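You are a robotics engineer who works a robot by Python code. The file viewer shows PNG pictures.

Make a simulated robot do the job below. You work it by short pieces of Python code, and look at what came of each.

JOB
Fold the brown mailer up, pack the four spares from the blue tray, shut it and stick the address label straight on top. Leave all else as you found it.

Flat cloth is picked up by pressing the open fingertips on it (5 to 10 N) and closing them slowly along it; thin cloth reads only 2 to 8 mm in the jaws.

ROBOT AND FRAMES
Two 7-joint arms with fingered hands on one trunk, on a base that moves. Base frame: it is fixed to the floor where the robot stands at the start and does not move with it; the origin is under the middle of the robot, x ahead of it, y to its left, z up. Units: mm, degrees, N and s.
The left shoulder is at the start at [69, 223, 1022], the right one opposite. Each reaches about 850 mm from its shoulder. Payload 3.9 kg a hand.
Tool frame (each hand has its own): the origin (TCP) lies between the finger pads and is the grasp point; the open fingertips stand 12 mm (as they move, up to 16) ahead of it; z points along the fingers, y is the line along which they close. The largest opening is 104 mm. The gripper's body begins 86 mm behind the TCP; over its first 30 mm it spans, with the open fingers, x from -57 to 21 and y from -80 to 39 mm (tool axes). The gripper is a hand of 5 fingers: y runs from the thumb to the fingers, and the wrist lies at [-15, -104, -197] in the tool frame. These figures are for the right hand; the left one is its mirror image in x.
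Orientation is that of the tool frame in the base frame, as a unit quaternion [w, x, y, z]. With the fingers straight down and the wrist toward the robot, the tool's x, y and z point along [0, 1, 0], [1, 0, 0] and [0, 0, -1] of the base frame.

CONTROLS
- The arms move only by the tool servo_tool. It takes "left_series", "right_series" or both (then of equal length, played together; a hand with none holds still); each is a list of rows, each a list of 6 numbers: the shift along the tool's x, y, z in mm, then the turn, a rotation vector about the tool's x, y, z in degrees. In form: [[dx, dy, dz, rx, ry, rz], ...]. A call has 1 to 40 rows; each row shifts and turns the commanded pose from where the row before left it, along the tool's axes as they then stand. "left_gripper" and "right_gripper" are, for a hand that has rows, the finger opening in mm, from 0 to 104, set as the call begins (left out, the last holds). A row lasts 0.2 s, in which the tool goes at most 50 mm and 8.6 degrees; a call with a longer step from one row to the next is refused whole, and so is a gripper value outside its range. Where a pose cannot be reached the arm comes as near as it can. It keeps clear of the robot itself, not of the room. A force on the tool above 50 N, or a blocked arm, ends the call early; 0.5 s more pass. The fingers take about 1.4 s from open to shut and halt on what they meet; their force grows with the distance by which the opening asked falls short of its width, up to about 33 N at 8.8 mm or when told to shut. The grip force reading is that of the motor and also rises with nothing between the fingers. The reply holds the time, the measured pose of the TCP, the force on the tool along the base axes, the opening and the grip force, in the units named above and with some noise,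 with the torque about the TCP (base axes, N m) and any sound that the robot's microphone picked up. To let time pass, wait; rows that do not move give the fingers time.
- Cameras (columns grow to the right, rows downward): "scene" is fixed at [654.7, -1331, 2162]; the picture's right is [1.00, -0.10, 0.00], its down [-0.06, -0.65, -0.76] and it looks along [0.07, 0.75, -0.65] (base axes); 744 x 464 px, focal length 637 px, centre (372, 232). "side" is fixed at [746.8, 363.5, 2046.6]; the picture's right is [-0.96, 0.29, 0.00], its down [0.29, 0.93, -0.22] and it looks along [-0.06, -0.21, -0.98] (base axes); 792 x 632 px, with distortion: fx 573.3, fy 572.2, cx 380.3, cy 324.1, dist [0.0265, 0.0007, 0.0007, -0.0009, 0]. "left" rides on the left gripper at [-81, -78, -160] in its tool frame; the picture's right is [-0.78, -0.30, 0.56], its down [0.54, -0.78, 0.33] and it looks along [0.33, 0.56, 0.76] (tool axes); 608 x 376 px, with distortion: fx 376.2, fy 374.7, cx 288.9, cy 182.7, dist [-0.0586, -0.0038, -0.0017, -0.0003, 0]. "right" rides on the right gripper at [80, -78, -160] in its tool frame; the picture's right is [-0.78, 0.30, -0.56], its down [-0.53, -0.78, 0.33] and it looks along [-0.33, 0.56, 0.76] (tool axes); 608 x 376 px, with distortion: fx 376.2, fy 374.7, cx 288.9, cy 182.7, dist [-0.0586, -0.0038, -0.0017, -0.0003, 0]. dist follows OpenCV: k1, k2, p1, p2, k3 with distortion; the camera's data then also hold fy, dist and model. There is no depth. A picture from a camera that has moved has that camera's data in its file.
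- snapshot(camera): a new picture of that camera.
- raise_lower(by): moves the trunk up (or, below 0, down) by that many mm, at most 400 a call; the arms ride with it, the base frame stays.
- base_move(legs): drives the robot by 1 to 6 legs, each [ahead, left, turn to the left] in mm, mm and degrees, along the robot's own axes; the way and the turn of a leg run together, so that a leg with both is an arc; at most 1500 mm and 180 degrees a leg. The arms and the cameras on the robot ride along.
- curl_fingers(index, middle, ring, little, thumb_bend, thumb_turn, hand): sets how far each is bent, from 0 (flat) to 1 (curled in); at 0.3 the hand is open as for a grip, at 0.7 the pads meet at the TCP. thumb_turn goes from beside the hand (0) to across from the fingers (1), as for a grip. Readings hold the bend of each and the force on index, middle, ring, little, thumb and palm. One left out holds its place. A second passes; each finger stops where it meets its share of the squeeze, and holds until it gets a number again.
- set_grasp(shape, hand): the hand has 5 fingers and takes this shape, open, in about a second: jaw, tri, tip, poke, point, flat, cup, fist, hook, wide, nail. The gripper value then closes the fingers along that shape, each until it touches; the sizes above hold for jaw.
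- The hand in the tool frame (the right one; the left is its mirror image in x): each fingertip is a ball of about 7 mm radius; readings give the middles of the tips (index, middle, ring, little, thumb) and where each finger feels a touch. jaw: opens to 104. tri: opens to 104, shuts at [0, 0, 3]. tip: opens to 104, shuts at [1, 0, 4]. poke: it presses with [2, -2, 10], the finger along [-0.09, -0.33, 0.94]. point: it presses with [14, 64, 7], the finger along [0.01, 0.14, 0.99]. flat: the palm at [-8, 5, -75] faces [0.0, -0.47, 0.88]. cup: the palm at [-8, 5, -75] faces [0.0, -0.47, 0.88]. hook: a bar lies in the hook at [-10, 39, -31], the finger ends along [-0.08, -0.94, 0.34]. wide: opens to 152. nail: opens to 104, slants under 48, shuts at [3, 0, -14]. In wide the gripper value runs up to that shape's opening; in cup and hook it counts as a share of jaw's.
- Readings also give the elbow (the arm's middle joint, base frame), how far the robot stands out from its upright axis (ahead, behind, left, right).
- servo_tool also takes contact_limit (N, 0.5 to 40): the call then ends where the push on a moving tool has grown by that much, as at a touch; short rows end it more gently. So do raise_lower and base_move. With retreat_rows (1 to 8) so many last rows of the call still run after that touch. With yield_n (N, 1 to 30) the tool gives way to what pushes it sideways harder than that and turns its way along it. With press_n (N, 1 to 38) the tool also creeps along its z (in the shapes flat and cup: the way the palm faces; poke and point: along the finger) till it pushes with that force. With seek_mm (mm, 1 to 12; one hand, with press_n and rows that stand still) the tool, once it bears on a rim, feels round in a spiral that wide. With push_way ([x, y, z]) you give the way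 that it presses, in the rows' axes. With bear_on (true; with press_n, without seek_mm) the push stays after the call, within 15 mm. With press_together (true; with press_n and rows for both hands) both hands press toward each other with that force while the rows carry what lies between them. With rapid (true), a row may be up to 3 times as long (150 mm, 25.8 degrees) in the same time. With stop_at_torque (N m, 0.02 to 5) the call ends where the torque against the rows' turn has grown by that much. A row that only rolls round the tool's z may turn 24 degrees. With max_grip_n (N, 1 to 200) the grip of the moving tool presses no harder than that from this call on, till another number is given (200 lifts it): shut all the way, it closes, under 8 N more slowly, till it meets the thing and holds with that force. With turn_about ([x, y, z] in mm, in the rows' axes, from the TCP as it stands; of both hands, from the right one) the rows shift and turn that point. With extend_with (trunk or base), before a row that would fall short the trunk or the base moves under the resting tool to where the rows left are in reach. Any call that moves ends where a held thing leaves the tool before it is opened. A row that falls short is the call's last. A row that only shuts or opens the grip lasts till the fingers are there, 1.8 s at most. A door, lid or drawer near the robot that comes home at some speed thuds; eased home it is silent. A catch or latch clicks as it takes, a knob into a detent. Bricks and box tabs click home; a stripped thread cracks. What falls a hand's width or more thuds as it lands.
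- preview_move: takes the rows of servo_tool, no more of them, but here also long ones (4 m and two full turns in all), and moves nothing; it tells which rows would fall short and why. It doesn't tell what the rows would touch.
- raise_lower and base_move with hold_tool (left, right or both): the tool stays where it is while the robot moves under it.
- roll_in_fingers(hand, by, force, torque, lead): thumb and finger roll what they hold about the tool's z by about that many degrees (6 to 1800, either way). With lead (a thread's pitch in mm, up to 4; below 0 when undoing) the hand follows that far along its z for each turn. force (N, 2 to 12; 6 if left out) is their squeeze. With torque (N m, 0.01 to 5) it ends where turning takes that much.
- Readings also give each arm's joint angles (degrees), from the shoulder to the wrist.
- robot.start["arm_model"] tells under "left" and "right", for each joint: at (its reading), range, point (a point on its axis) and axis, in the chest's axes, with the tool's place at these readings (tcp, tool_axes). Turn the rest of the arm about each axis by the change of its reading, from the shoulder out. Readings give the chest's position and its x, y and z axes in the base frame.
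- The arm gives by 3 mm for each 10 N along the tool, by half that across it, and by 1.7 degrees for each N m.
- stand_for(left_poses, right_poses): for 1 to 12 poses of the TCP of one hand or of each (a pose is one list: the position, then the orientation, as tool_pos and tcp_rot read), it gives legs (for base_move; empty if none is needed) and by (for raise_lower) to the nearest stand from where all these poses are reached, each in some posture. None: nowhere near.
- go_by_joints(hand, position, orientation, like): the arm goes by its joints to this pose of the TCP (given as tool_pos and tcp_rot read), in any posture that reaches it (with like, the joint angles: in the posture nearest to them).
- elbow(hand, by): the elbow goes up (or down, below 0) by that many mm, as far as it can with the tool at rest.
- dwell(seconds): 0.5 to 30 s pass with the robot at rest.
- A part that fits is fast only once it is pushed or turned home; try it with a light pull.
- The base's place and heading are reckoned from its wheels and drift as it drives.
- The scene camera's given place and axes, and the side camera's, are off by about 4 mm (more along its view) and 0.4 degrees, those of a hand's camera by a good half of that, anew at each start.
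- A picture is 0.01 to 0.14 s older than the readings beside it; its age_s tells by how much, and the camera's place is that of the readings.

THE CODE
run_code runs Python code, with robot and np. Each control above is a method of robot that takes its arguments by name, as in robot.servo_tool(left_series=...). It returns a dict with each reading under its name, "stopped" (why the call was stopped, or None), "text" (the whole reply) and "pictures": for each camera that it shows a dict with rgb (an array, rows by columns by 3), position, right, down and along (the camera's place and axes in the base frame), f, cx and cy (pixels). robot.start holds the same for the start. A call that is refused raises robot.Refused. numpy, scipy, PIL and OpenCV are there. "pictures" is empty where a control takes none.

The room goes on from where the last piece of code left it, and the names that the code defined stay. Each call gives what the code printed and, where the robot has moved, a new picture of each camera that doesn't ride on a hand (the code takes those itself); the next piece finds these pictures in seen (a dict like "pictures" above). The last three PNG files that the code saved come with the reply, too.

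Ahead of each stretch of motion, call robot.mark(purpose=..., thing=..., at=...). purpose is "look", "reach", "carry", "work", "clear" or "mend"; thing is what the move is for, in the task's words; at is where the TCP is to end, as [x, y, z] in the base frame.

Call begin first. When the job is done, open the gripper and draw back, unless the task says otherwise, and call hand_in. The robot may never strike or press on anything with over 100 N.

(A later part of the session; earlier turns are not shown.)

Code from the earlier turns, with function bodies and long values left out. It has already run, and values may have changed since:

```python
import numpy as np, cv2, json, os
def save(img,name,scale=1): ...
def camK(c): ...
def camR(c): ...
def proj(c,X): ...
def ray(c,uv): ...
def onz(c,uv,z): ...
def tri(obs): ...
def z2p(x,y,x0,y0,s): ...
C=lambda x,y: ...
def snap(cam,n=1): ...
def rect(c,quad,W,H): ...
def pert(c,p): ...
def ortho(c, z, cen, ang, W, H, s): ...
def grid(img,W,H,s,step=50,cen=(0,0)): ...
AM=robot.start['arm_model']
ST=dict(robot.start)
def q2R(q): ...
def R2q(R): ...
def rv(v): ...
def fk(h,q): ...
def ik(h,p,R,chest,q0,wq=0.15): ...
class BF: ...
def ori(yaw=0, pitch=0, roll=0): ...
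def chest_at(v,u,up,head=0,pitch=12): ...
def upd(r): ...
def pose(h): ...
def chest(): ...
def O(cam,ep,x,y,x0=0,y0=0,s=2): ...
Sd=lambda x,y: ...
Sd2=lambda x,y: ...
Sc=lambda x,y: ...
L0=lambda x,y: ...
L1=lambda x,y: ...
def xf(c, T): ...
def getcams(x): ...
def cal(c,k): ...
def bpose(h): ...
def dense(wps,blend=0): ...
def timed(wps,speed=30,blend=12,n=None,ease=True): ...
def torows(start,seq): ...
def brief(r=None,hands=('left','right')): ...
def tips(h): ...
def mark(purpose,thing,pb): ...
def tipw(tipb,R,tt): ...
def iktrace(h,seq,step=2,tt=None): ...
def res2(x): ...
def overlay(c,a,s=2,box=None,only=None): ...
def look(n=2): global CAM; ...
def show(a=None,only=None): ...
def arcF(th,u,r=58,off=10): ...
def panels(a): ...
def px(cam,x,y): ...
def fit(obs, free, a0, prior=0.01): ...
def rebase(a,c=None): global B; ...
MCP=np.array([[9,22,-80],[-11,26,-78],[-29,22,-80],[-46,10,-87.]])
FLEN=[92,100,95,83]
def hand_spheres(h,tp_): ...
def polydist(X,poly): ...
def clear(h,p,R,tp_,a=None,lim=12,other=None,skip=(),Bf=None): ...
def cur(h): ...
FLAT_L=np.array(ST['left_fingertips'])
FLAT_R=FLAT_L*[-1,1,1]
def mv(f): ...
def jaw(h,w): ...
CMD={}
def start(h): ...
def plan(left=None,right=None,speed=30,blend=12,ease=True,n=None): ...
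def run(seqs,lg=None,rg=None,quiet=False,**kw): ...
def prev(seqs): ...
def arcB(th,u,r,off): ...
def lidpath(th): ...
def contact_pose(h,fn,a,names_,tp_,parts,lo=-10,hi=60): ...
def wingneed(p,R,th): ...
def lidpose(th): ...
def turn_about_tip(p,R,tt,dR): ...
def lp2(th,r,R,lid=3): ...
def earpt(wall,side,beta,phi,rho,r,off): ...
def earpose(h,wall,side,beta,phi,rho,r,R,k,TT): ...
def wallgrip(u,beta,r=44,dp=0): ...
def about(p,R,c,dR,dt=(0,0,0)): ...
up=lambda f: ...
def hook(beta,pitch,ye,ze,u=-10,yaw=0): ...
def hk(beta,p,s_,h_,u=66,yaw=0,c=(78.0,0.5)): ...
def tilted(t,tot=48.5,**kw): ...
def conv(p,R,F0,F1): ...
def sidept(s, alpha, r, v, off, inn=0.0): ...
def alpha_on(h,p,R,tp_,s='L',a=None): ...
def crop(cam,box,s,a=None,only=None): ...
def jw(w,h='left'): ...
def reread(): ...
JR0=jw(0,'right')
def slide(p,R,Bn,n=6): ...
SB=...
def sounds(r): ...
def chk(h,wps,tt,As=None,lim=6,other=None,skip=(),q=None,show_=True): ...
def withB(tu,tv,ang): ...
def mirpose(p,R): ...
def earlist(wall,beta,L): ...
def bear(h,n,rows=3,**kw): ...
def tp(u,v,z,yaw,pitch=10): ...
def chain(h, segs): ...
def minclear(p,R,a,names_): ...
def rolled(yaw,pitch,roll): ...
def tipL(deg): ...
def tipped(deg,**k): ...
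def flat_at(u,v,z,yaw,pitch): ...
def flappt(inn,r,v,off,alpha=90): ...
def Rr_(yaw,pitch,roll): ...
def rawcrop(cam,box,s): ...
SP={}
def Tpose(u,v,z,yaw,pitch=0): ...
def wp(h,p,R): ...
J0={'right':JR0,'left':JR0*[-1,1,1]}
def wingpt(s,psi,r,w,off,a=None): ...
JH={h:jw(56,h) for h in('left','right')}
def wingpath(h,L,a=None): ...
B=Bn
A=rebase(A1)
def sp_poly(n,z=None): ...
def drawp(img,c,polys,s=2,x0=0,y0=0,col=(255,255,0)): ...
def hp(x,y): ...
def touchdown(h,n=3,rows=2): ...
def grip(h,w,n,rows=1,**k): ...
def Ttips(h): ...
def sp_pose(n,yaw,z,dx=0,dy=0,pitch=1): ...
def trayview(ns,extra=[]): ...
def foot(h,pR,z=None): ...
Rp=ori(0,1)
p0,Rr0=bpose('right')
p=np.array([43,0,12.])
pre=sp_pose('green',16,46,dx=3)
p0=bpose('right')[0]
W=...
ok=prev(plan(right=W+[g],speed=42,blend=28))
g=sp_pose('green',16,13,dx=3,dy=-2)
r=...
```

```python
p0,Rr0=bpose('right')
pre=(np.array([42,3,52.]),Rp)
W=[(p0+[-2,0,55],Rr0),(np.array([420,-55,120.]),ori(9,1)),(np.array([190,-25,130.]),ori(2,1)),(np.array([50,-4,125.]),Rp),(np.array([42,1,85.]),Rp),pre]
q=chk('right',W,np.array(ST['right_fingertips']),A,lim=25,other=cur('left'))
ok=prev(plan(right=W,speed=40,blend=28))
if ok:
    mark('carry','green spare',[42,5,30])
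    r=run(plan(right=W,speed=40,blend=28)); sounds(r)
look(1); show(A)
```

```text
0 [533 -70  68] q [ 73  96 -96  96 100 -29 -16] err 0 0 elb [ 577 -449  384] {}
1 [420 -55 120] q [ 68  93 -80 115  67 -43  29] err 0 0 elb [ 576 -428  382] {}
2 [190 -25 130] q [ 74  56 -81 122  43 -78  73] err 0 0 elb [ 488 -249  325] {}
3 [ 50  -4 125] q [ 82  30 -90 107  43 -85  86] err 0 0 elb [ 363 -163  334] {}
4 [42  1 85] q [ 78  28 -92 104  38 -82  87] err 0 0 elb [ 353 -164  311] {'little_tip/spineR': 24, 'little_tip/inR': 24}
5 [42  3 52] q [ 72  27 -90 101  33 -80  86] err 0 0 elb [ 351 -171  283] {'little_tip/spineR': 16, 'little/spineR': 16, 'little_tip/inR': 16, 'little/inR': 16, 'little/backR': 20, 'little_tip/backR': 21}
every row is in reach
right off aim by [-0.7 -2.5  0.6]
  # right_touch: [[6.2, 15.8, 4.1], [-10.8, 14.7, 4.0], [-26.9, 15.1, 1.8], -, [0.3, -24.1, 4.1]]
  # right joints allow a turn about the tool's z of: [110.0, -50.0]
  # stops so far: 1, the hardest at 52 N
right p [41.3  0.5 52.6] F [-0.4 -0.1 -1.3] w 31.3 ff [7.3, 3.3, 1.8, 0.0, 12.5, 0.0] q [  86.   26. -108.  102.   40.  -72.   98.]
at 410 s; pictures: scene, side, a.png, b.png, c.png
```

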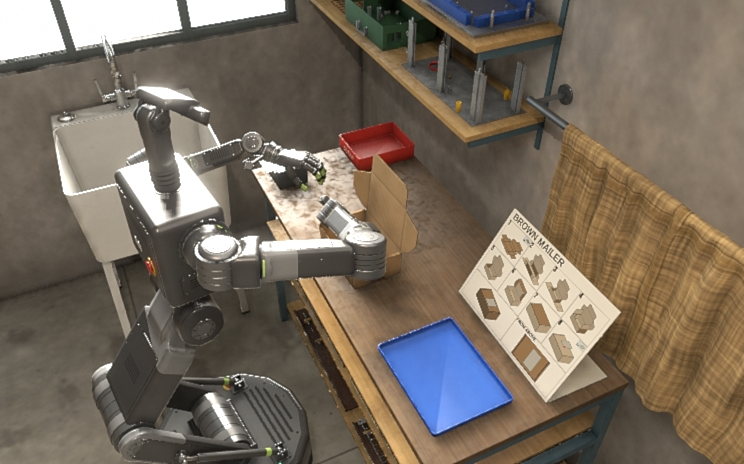

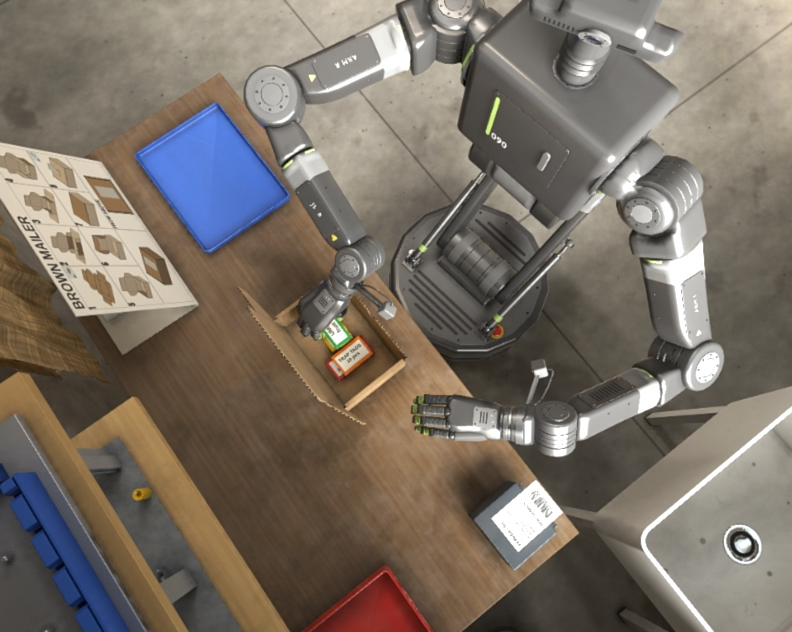

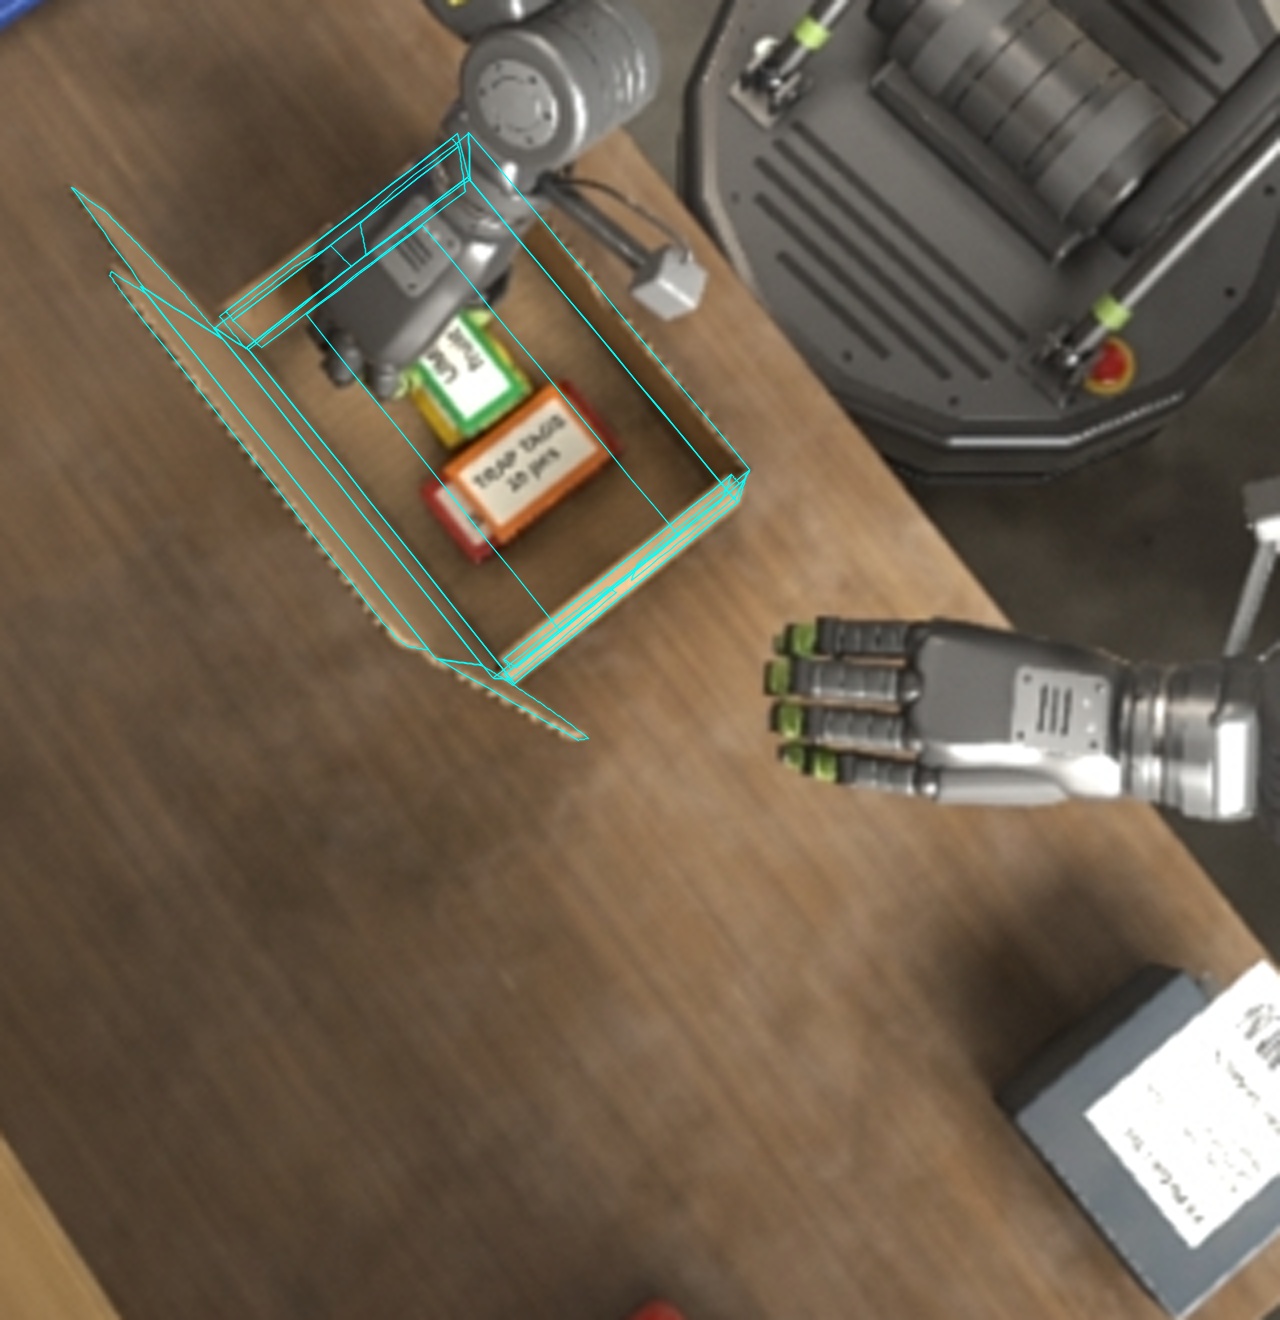

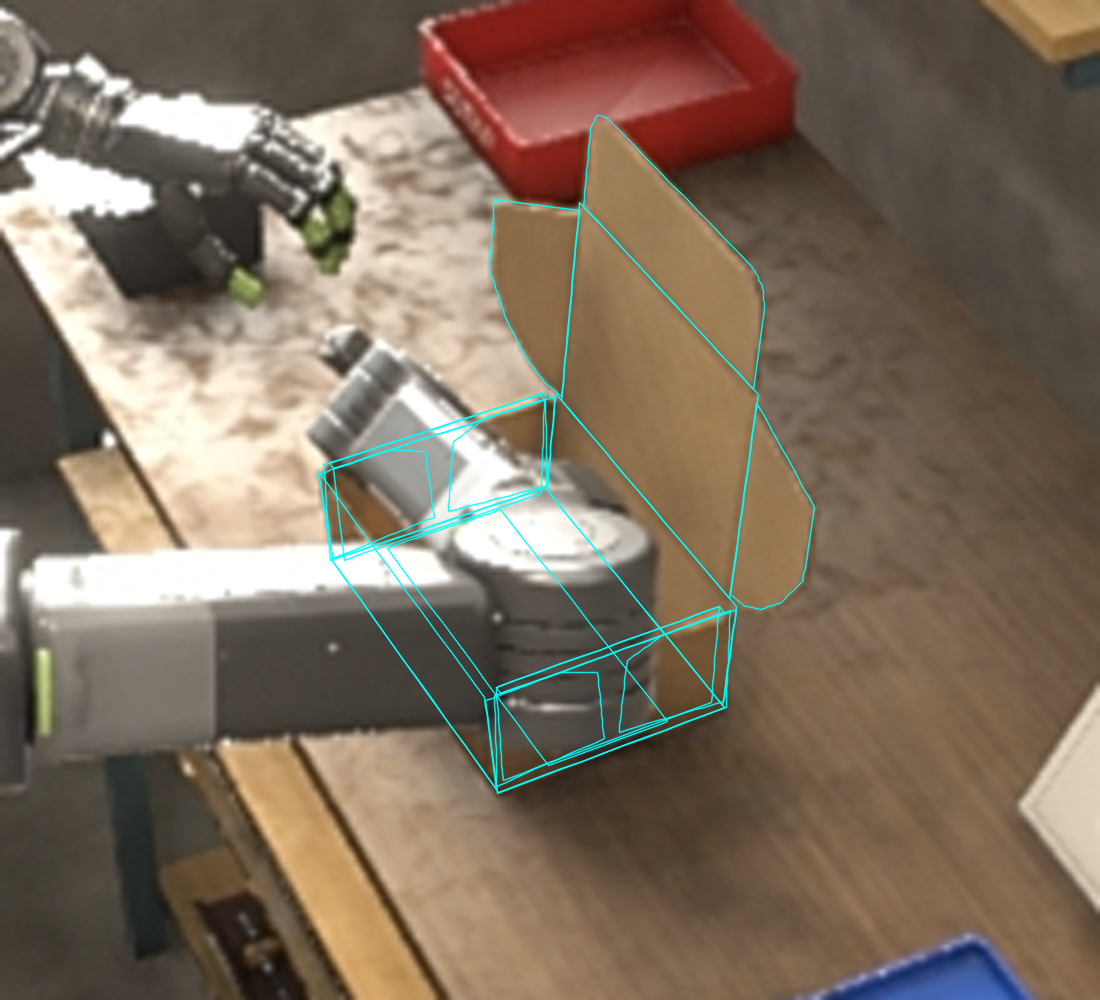

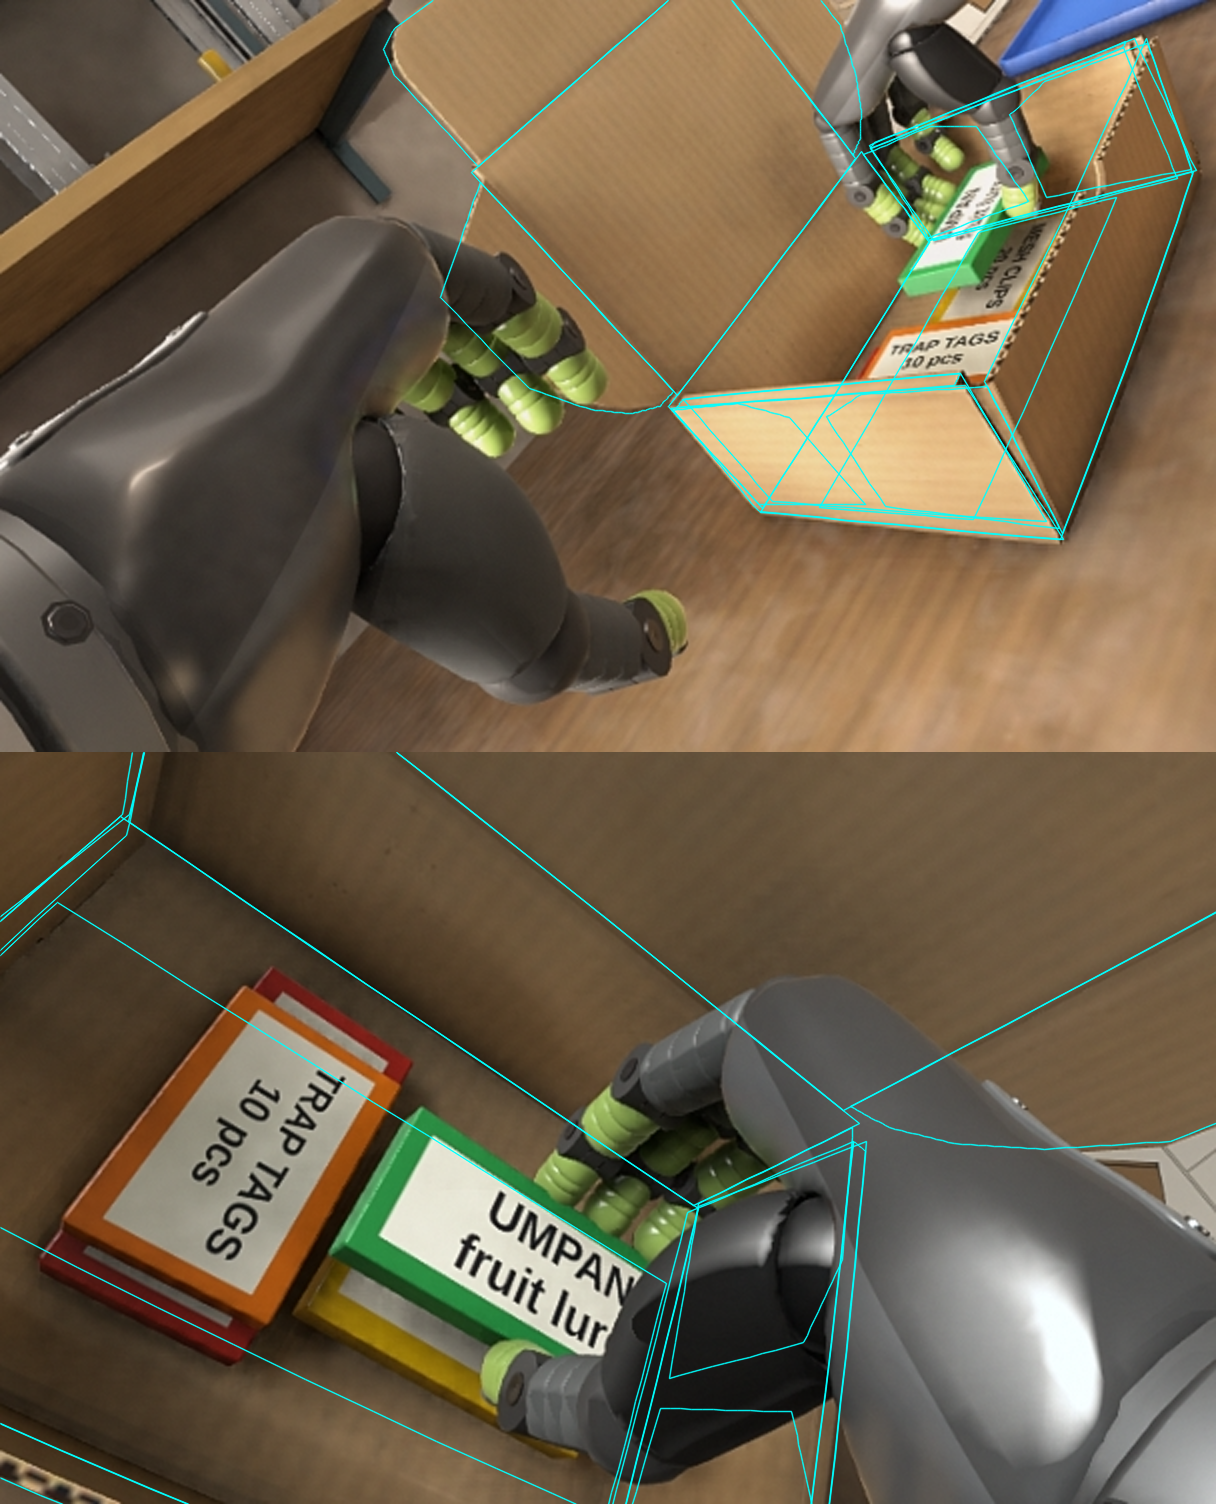

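```python
CMD.pop('right',None)
p=np.array([43.5,3,28.]); mark('carry','green spare',p)
r=run(plan(right=[(p,Rp)],n=4),contact_limit=2.5)
mark('work','brown mailer',p)
r=bear('right',14,4); brief(r,['right']); print(tips('right'))
def hs(h,yaw,tilt=0,roll=0):
    # handshake pose: flat-hand axis points inward (yaw 0) .. ahead (yaw 90); tilt: axis dips; roll: palm turns down
    g=1 if h=='left' else -1
    ax=np.array([0,0.88,0.47]); ax/=np.linalg.norm(ax); pn=np.array([0,-ax[2],ax[1]])
    a=np.array([g*np.cos(np.radians(yaw))*np.cos(np.radians(tilt)),np.sin(np.radians(yaw))*np.cos(np.radians(tilt)),-np.sin(np.radians(tilt))])
    n=np.array([g*np.sin(np.radians(yaw)),-np.cos(np.radians(yaw)),0.])
    d=np.cross(a,n)*g   # points down
    if d[2]>0: d=-d
    n=n*np.cos(np.radians(roll))+d*np.sin(np.radians(roll))
    return np.c_[a,n,np.cross(a,n)]@np.c_[ax,pn,np.cross(ax,pn)].T
def wingpath2(h,L,J,a=None,k=1):
    s='L' if h=='left' else 'R'; out=[];aa=[]
    for psi,yaw,tilt,roll,r_,w_ in L:
        R=hs(h,yaw,tilt,roll); a_={**(a or A),'wing'+s:psi}
        w,off=contact_pose(h,lambda off:tipw(wingpt(s,psi,r_,w_,off,a),R,J[k]),a_,['wing'+s],J,['index','middle','ring','little'],lo=0,hi=70)
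        out.append(w); aa.append(a_); print(psi,'off',off)
    return out,aa
WL2=[(20,12,10,0,92,50),(50,25,10,0,92,52),(80,38,10,0,92,53),(110,48,10,0,92,53),(140,54,10,0,92,53),(170,58,10,0,92,53)]
Wp,aa=wingpath2('left',WL2,FLAT_L)
q=chk('left',Wp,FLAT_L,aa,lim=30,other=cur('right'))
print(AM['left']['range'],ST['left_joint angles'])
```

```text
right off aim by [1.1 4.1 0.8]
  # right_touch: [[6.5, 15.5, 4.3], [-10.8, 15.4, 4.1], [-27.1, 14.7, 0.6], -, [-0.2, -24.2, 3.2]]
  # right joints allow a turn about the tool's z of: [120.0, -50.0]
  # stops so far: 1, the hardest at 52 N
right p [44.6  7.1 28.8] F [-0.1 -0.1 -0.1] w 31.3 ff [7.3, 3.4, 1.8, 0.1, 12.4, 0.0] q [  83.   25. -109.  100.   38.  -70.   98.]
  # left_mean force: [0.16, 0.02, -0.02]
  # right_mean force: [-0.35, -0.93, 10.48]
  # right_touch: [[5.2, 16.5, 3.1], [-10.4, 14.9, 4.1], [-26.6, 14.8, -0.5], -, [1.4, -29.1, 5.8]]
  # right joints allow a turn about the tool's z of: [130.0, -60.0]
  # stops so far: 1, the hardest at 52 N
right p [44.1  6.9 25.4] F [ 0.3 -2.  13.3] w 31.9 ff [7.2, 3.4, 1.5, 0.0, 23.0, 0.1] q [  82.   25. -108.   99.   38.  -70.   98.]
[[ 39.2  27.3  21.6]
 [ 54.9  27.3  21.6]
 [ 71.4  27.5  26.2]
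 [ 85.9  22.4  36.7]
 [ 45.4 -23.   21.7]]
20 off 9.5
50 off 9.0
80 off 8.5
110 off 9.0
140 off 9.0
170 off 9.0
0 [-223    1  195] q [  73   17  -26    7  103 -115  -15] err 16 6 elb [-318 -220  300] {'index_tip/wingL': 0, 'middle_tip/wingL': 0, 'ring_tip/wingL': 4, 'index/wingL': 8, 'middle/wingL': 8, 'ring/wingL': 16}
1 [-193  -38  197] q [ 50  30 -27  54 121 -96   8] err 0 0 elb [-376 -303  205] {'middle_tip/wingL': 0, 'index_tip/wingL': 2, 'ring_tip/wingL': 7, 'middle/wingL': 13, 'index/wingL': 15, 'ring/wingL': 22}
2 [-148  -62  199] q [ 32  33 -18  83 115 -75  22] err 0 0 elb [-384 -373  153] {'middle_tip/wingL': 0, 'index_tip/wingL': 4, 'ring_tip/wingL': 9, 'middle/wingL': 17, 'index/wingL': 20, 'ring/wingL': 27}
3 [-102  -66  199] q [ 23  30 -15  98 103 -61  34] err 0 0 elb [-370 -405  126] {'middle_tip/wingL': 0, 'index_tip/wingL': 7, 'ring_tip/wingL': 12, 'middle/wingL': 21, 'index/wingL': 26}
4 [-66 -54 198] q [ 22  28 -19 103  93 -52  42] err 0 0 elb [-355 -406  116] {'middle_tip/wingL': 0, 'index_tip/wingL': 9, 'ring_tip/wingL': 13, 'middle/wingL': 20, 'index/wingL': 28}
5 [-43 -31 196] q [ 25  25 -23 102  86 -46  47] err 0 0 elb [-343 -391  115] {'middle_tip/wingL': 0, 'middle_tip/lid': 9, 'index_tip/wingL': 9, 'ring_tip/wingL': 12, 'middle/wingL': 16, 'index_tip/lid': 17}
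[[-66.0, 170.0], [-23.0, 147.0], [-147.0, 147.0], [2.0, 144.0], [-164.0, 164.0], [-115.0, 115.0], [-172.0, 172.0]] [16.3, 49.3, -13.5, 106.6, 97.7, -44.2, -45.1]
at 413 s; pictures: scene, side
```

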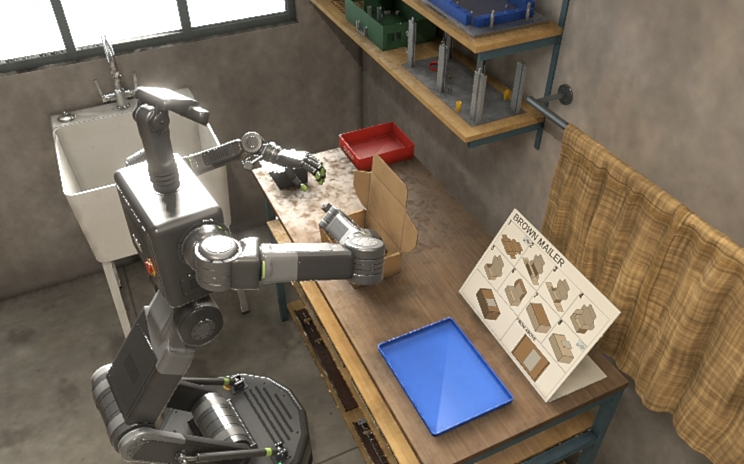

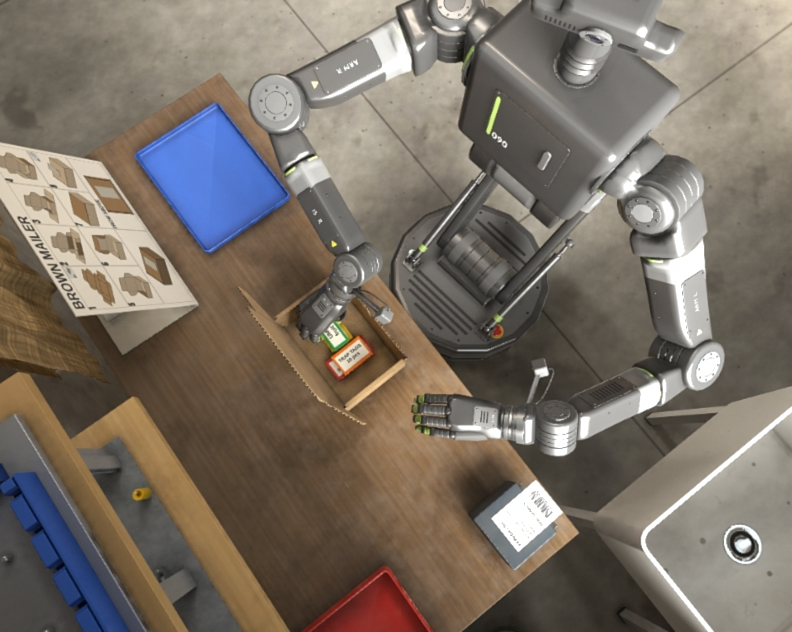

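```python
JC={h:np.vstack([jw(104,h)[:4],(FLAT_L if h=='left' else FLAT_R)[4]]) for h in('left','right')}
print(JC['left'])
WL2=[(20,52,10,0,92,50),(50,60,10,0,92,52),(80,68,10,0,92,53),(110,75,10,0,92,53),(140,80,10,0,92,53),(170,84,10,0,92,53)]
Wp,aa=wingpath2('left',WL2,JC['left'])
q=chk('left',Wp,JC['left'],aa,lim=30,other=cur('right'))
WR2=[(0,40,10,0,92,50),(25,52,10,0,92,51),(50,60,10,0,92,52),(80,68,10,0,92,53),(110,75,10,0,92,53),(140,80,10,0,92,53),(170,84,10,0,92,53)]
Wq,ab=wingpath2('right',WR2,JC['right'])
q=chk('right',Wq,JC['right'],ab,lim=30,q=np.array([40,30,-30,80,100,-70,10.]))
```

```text
[[ -6.   58.9   3. ]
 [ 11.5  62.9   3.3]
 [ 28.   66.5  -2.6]
 [ 43.8  58.  -20.3]
 [-41.3  55.7 -47.1]]
20 off 12.0
50 off 11.5
80 off 10.5
110 off 9.5
140 off 8.5
170 off 8.5
0 [-171   27  190] q [ 38  29 -17  71 109 -67  21] err 0 0 elb [-368 -341  162] {'index_tip/wingL': 0, 'middle_tip/wingL': 3, 'index/wingL': 4, 'ring_tip/wingL': 9, 'little_tip/wingL': 12, 'middle/wingL': 16}
1 [-154   -1  192] q [ 26  29 -12  89  99 -57  33] err 0 0 elb [-367 -391  130] {'index_tip/wingL': 0, 'middle_tip/wingL': 3, 'ring_tip/wingL': 10, 'index/wingL': 11, 'little_tip/wingL': 19, 'middle/wingL': 22}
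2 [-123  -19  194] q [ 18  29 -13 103  85 -46  48] err 0 0 elb [-361 -425  113] {'index_tip/wingL': 0, 'middle_tip/wingL': 2, 'ring_tip/wingL': 9, 'index/wingL': 16, 'little_tip/wingL': 24, 'middle/wingL': 24}
3 [-87 -21 194] q [ 15  25 -16 111  64 -40  64] err 0 0 elb [-338 -435   97] {'index_tip/wingL': 0, 'middle_tip/wingL': 0, 'ring_tip/wingL': 7, 'index/wingL': 19, 'middle/wingL': 22, 'little_tip/wingL': 27}
4 [-56  -7 193] q [ 16  19 -20 112  46 -39  76] err 0 0 elb [-308 -426   86] {'middle_tip/wingL': -1, 'index_tip/wingL': 0, 'ring_tip/wingL': 4, 'middle/wingL': 16, 'index/wingL': 18, 'ring/wingL': 22}
5 [-36  17 191] q [ 19  16 -24 109  34 -37  85] err 0 0 elb [-288 -408   85] {'middle_tip/wingL': 0, 'ring_tip/wingL': 1, 'index_tip/wingL': 2, 'middle/wingL': 7, 'ring_tip/lid': 9, 'middle_tip/lid': 9}
0 off 12.0
25 off 12.0
50 off 11.5
80 off 10.5
110 off 9.0
140 off 8.5
170 off 8.5
0 [181  48 190] q [ 36  33 -10  68 111 -75  18] err 0 0 elb [ 404 -275  166] {'index_tip/wingR': 0, 'index/wingR': 1, 'middle_tip/wingR': 3, 'ring_tip/wingR': 8, 'little_tip/wingR': 9, 'middle/wingR': 14}
1 [170  22 192] q [ 20  33  -2  90 101 -61  31] err 0 0 elb [ 411 -338  128] {'index_tip/wingR': 0, 'middle_tip/wingR': 3, 'index/wingR': 6, 'ring_tip/wingR': 9, 'little_tip/wingR': 14, 'middle/wingR': 18}
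2 [153  -1 193] q [ 11  32   0 104  91 -51  43] err 0 0 elb [ 411 -379  111] {'index_tip/wingR': 0, 'middle_tip/wingR': 2, 'ring_tip/wingR': 10, 'index/wingR': 11, 'little_tip/wingR': 19, 'middle/wingR': 22}
3 [121 -19 195] q [  5  28  -2 116  71 -43  59] err 0 0 elb [ 397 -408   95] {'index_tip/wingR': 0, 'middle_tip/wingR': 2, 'ring_tip/wingR': 9, 'index/wingR': 16, 'little_tip/wingR': 24, 'middle/wingR': 24}
4 [ 85 -20 195] q [  4  21  -6 121  48 -42  74] err 0 0 elb [ 358 -417   77] {'index_tip/wingR': 0, 'middle_tip/wingR': 0, 'ring_tip/wingR': 7, 'index/wingR': 19, 'middle/wingR': 22, 'little_tip/wingR': 26}
5 [ 54  -7 194] q [  7  16 -12 121  31 -41  84] err 0 0 elb [ 327 -407   69] {'middle_tip/wingR': -1, 'index_tip/wingR': 0, 'ring_tip/wingR': 4, 'middle/wingR': 16, 'index/wingR': 18, 'ring/wingR': 22}
6 [ 35  17 192] q [ 10  13 -16 117  19 -40  93] err 0 0 elb [ 308 -389   69] {'middle_tip/wingR': 0, 'ring_tip/wingR': 1, 'index_tip/wingR': 2, 'middle/wingR': 7, 'ring_tip/lid': 9, 'middle_tip/lid': 9}
at 413 s; pictures: none, as the robot has not moved
```

```python
mark('reach','brown mailer',Wp[0][0])
r=upd(robot.curl_fingers(index=0.3,middle=0.3,ring=0.3,little=0.3,thumb_bend=0.0,thumb_turn=0.0,hand='left')); brief(r)
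JC['left']=np.array(ST['left_fingertips']); JC['right']=JC['left']*[-1,1,1]; print(JC['left'])
Wp,aa=wingpath2('left',WL2,JC['left'])
p0,R_=Wp[0]
Wa=[(p0+[-55,-35,-8],R_),(p0+[-42,12,0],R_),(p0+[-6,11,0],R_)]
q=chk('left',Wa,JC['left'],A,lim=30,other=cur('right'))
q=chk('left',Wp,JC['left'],aa,lim=30,other=cur('right'),q=q)
s=plan(left=Wa,speed=35,blend=20)
chk('left',s['left'][::3],JC['left'],A,lim=40,other=cur('right'))
print(prev(plan(left=Wa+Wp,speed=30,blend=15)))
```

```text
# left_mean force: [-0.03, -0.1, -0.03]
  # right_mean force: [-0.18, -1.8, 13.02]
  # right_touch: [[5.4, 15.5, 3.8], [-11.1, 15.3, 3.9], [-26.9, 15.2, -0.2], -, [0.8, -28.8, 6.2]]
  # stops so far: 1, the hardest at 52 N
left p [-224.7  -48.   146. ] F [-0.1 -0.5 -0.6] w 142.3 ff [0.0, 0.1, 0.0, 0.0, 0.0, 0.0] q [ 17.  49. -14. 107.  97. -44. -45.]
right p [44.2  7.  25.6] F [ 1.4 -0.6 13.3] w 31.6 ff [7.3, 3.4, 1.6, 0.0, 24.0, 0.0] q [  82.   25. -108.   99.   38.  -70.   98.]
[[ -5.8  56.8   3. ]
 [ 10.9  58.9   3.3]
 [ 26.7  59.   -0.2]
 [ 42.6  55.6 -18.2]
 [-90.7 -64.  -50.1]]
20 off 10.5
50 off 10.5
80 off 10.0
110 off 9.5
140 off 9.0
170 off 8.5
0 [-225   -6  181] q [ 33  34 -13  72 113 -72  18] err 0 0 elb [-394 -372  161] {}
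1 [-212   41  189] q [ 42  28 -13  61 108 -74  17] err 0 0 elb [-366 -323  175] {'index_tip/wingL': 29}
2 [-176   40  189] q [ 40  25 -13  66 105 -71  20] err 0 0 elb [-352 -326  162] {'index_tip/wingL': 12, 'middle_tip/wingL': 14, 'ring_tip/wingL': 16, 'index/wingL': 19, 'little_tip/wingL': 22, 'ring/wingL': 27}
0 [-170   29  189] q [ 37  26 -13  70 104 -70  22] err 0 0 elb [-353 -337  154] {'index_tip/wingL': 0, 'middle_tip/wingL': 1, 'ring_tip/wingL': 3, 'index/wingL': 6, 'little_tip/wingL': 10, 'ring/wingL': 14}
1 [-153    2  191] q [ 26  27 -10  89  97 -59  33] err 0 0 elb [-357 -387  126] {'index_tip/wingL': 0, 'middle_tip/wingL': 2, 'ring_tip/wingL': 5, 'index/wingL': 13, 'little_tip/wingL': 17, 'ring/wingL': 21}
2 [-123  -15  193] q [ 19  27 -12 103  84 -47  47] err 0 0 elb [-354 -422  109] {'index_tip/wingL': 0, 'middle_tip/wingL': 1, 'ring_tip/wingL': 5, 'index/wingL': 17, 'little_tip/wingL': 22, 'middle/wingL': 24}
3 [-88 -17 193] q [ 16  24 -16 110  64 -41  63] err 0 0 elb [-334 -432   96] {'index_tip/wingL': 0, 'middle_tip/wingL': 0, 'ring_tip/wingL': 5, 'index/wingL': 19, 'middle/wingL': 22, 'little_tip/wingL': 24}
4 [-57  -4 192] q [ 16  19 -20 111  47 -39  75] err 0 0 elb [-308 -424   87] {'index_tip/wingL': 0, 'middle_tip/wingL': 0, 'ring_tip/wingL': 4, 'middle/wingL': 15, 'index/wingL': 17, 'ring/wingL': 21}
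5 [-37  21 190] q [ 19  16 -24 108  35 -37  84] err 0 0 elb [-288 -406   86] {'index_tip/wingL': 0, 'middle_tip/wingL': 0, 'ring_tip/wingL': 3, 'middle/wingL': 5, 'index_tip/lid': 9, 'middle_tip/lid': 9}
0 [-225  -47  147] q [ 16  46 -11 106  95 -48 -43] err 0 0 elb [-435 -458  165] {}
1 [-225  -38  154] q [ 22  42 -10  98  98 -57 -29] err 0 0 elb [-424 -432  161] {}
2 [-225  -29  162] q [ 26  39 -10  90 102 -64 -16] err 0 0 elb [-413 -408  159] {}
3 [-225  -20  169] q [ 30  36 -10  82 105 -69  -2] err 0 0 elb [-401 -388  159] {}
4 [-225  -11  177] q [ 32  33  -9  75 108 -73  12] err 0 0 elb [-389 -374  156] {'index_tip/wingL': 37, 'middle_tip/wingL': 38}
5 [-207   33  188] q [ 40  28 -11  64 106 -74  18] err 0 0 elb [-364 -332  167] {'index_tip/wingL': 20, 'middle_tip/wingL': 22, 'ring_tip/wingL': 26, 'index/wingL': 36}
every row is in reach
True
at 415 s; pictures: scene, side
```

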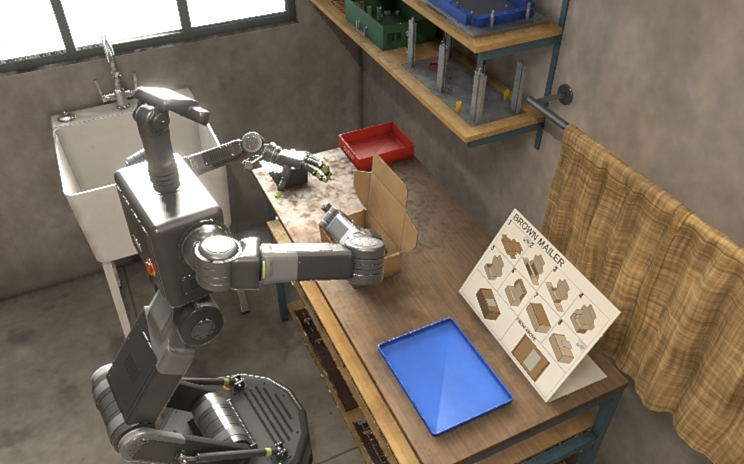

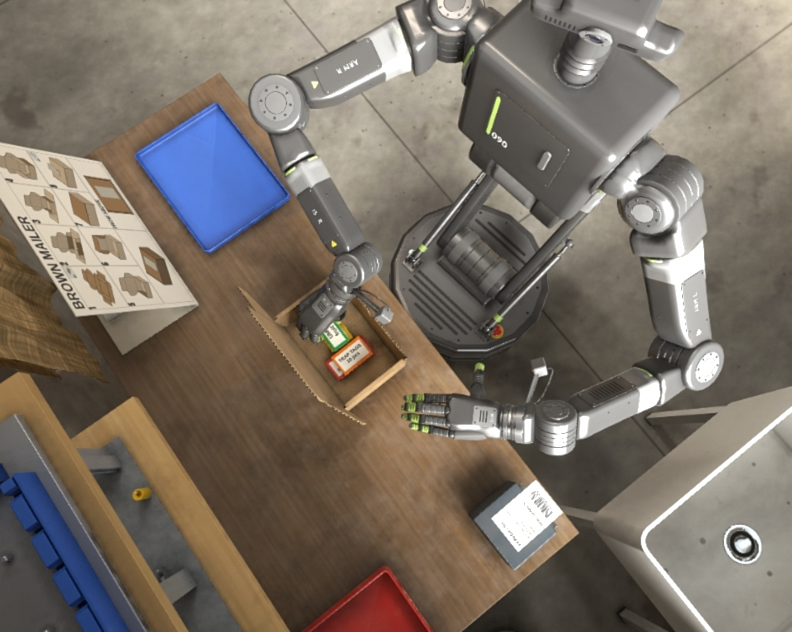

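```python
mark('reach','brown mailer',Wa[-1][0])
r=run(plan(left=Wa,speed=35,blend=18)); print(tips('left')); print(np.array(ST['right_wrist_force'])@B.R)
look(1); show(A)
```

```text
# right_touch: [[5.9, 15.9, 3.6], [-11.3, 15.2, 3.7], [-27.0, 14.7, 0.7], -, [0.8, -29.1, 7.7]]
  # left joints allow a turn about the tool's z of: [60.0, -100.0]
  # stops so far: 1, the hardest at 52 N
left p [-176.    40.1  187.8] F [ 0.2  0.2 -0.8] w 156.8 ff [0.0, 0.0, 0.0, 0.0, 0.0, 0.0] q [ 43.  33. -28.  66. 119. -63.  16.]
[[-162.9   95.6  184.9]
 [-164.    95.4  168.1]
 [-169.    94.1  152.8]
 [-190.4   91.9  137.4]
 [-260.4   25.3  307.6]]
[ 1.2 -1.7 14.4]
at 419 s; pictures: scene, side, a.png, b.png, c.png
```

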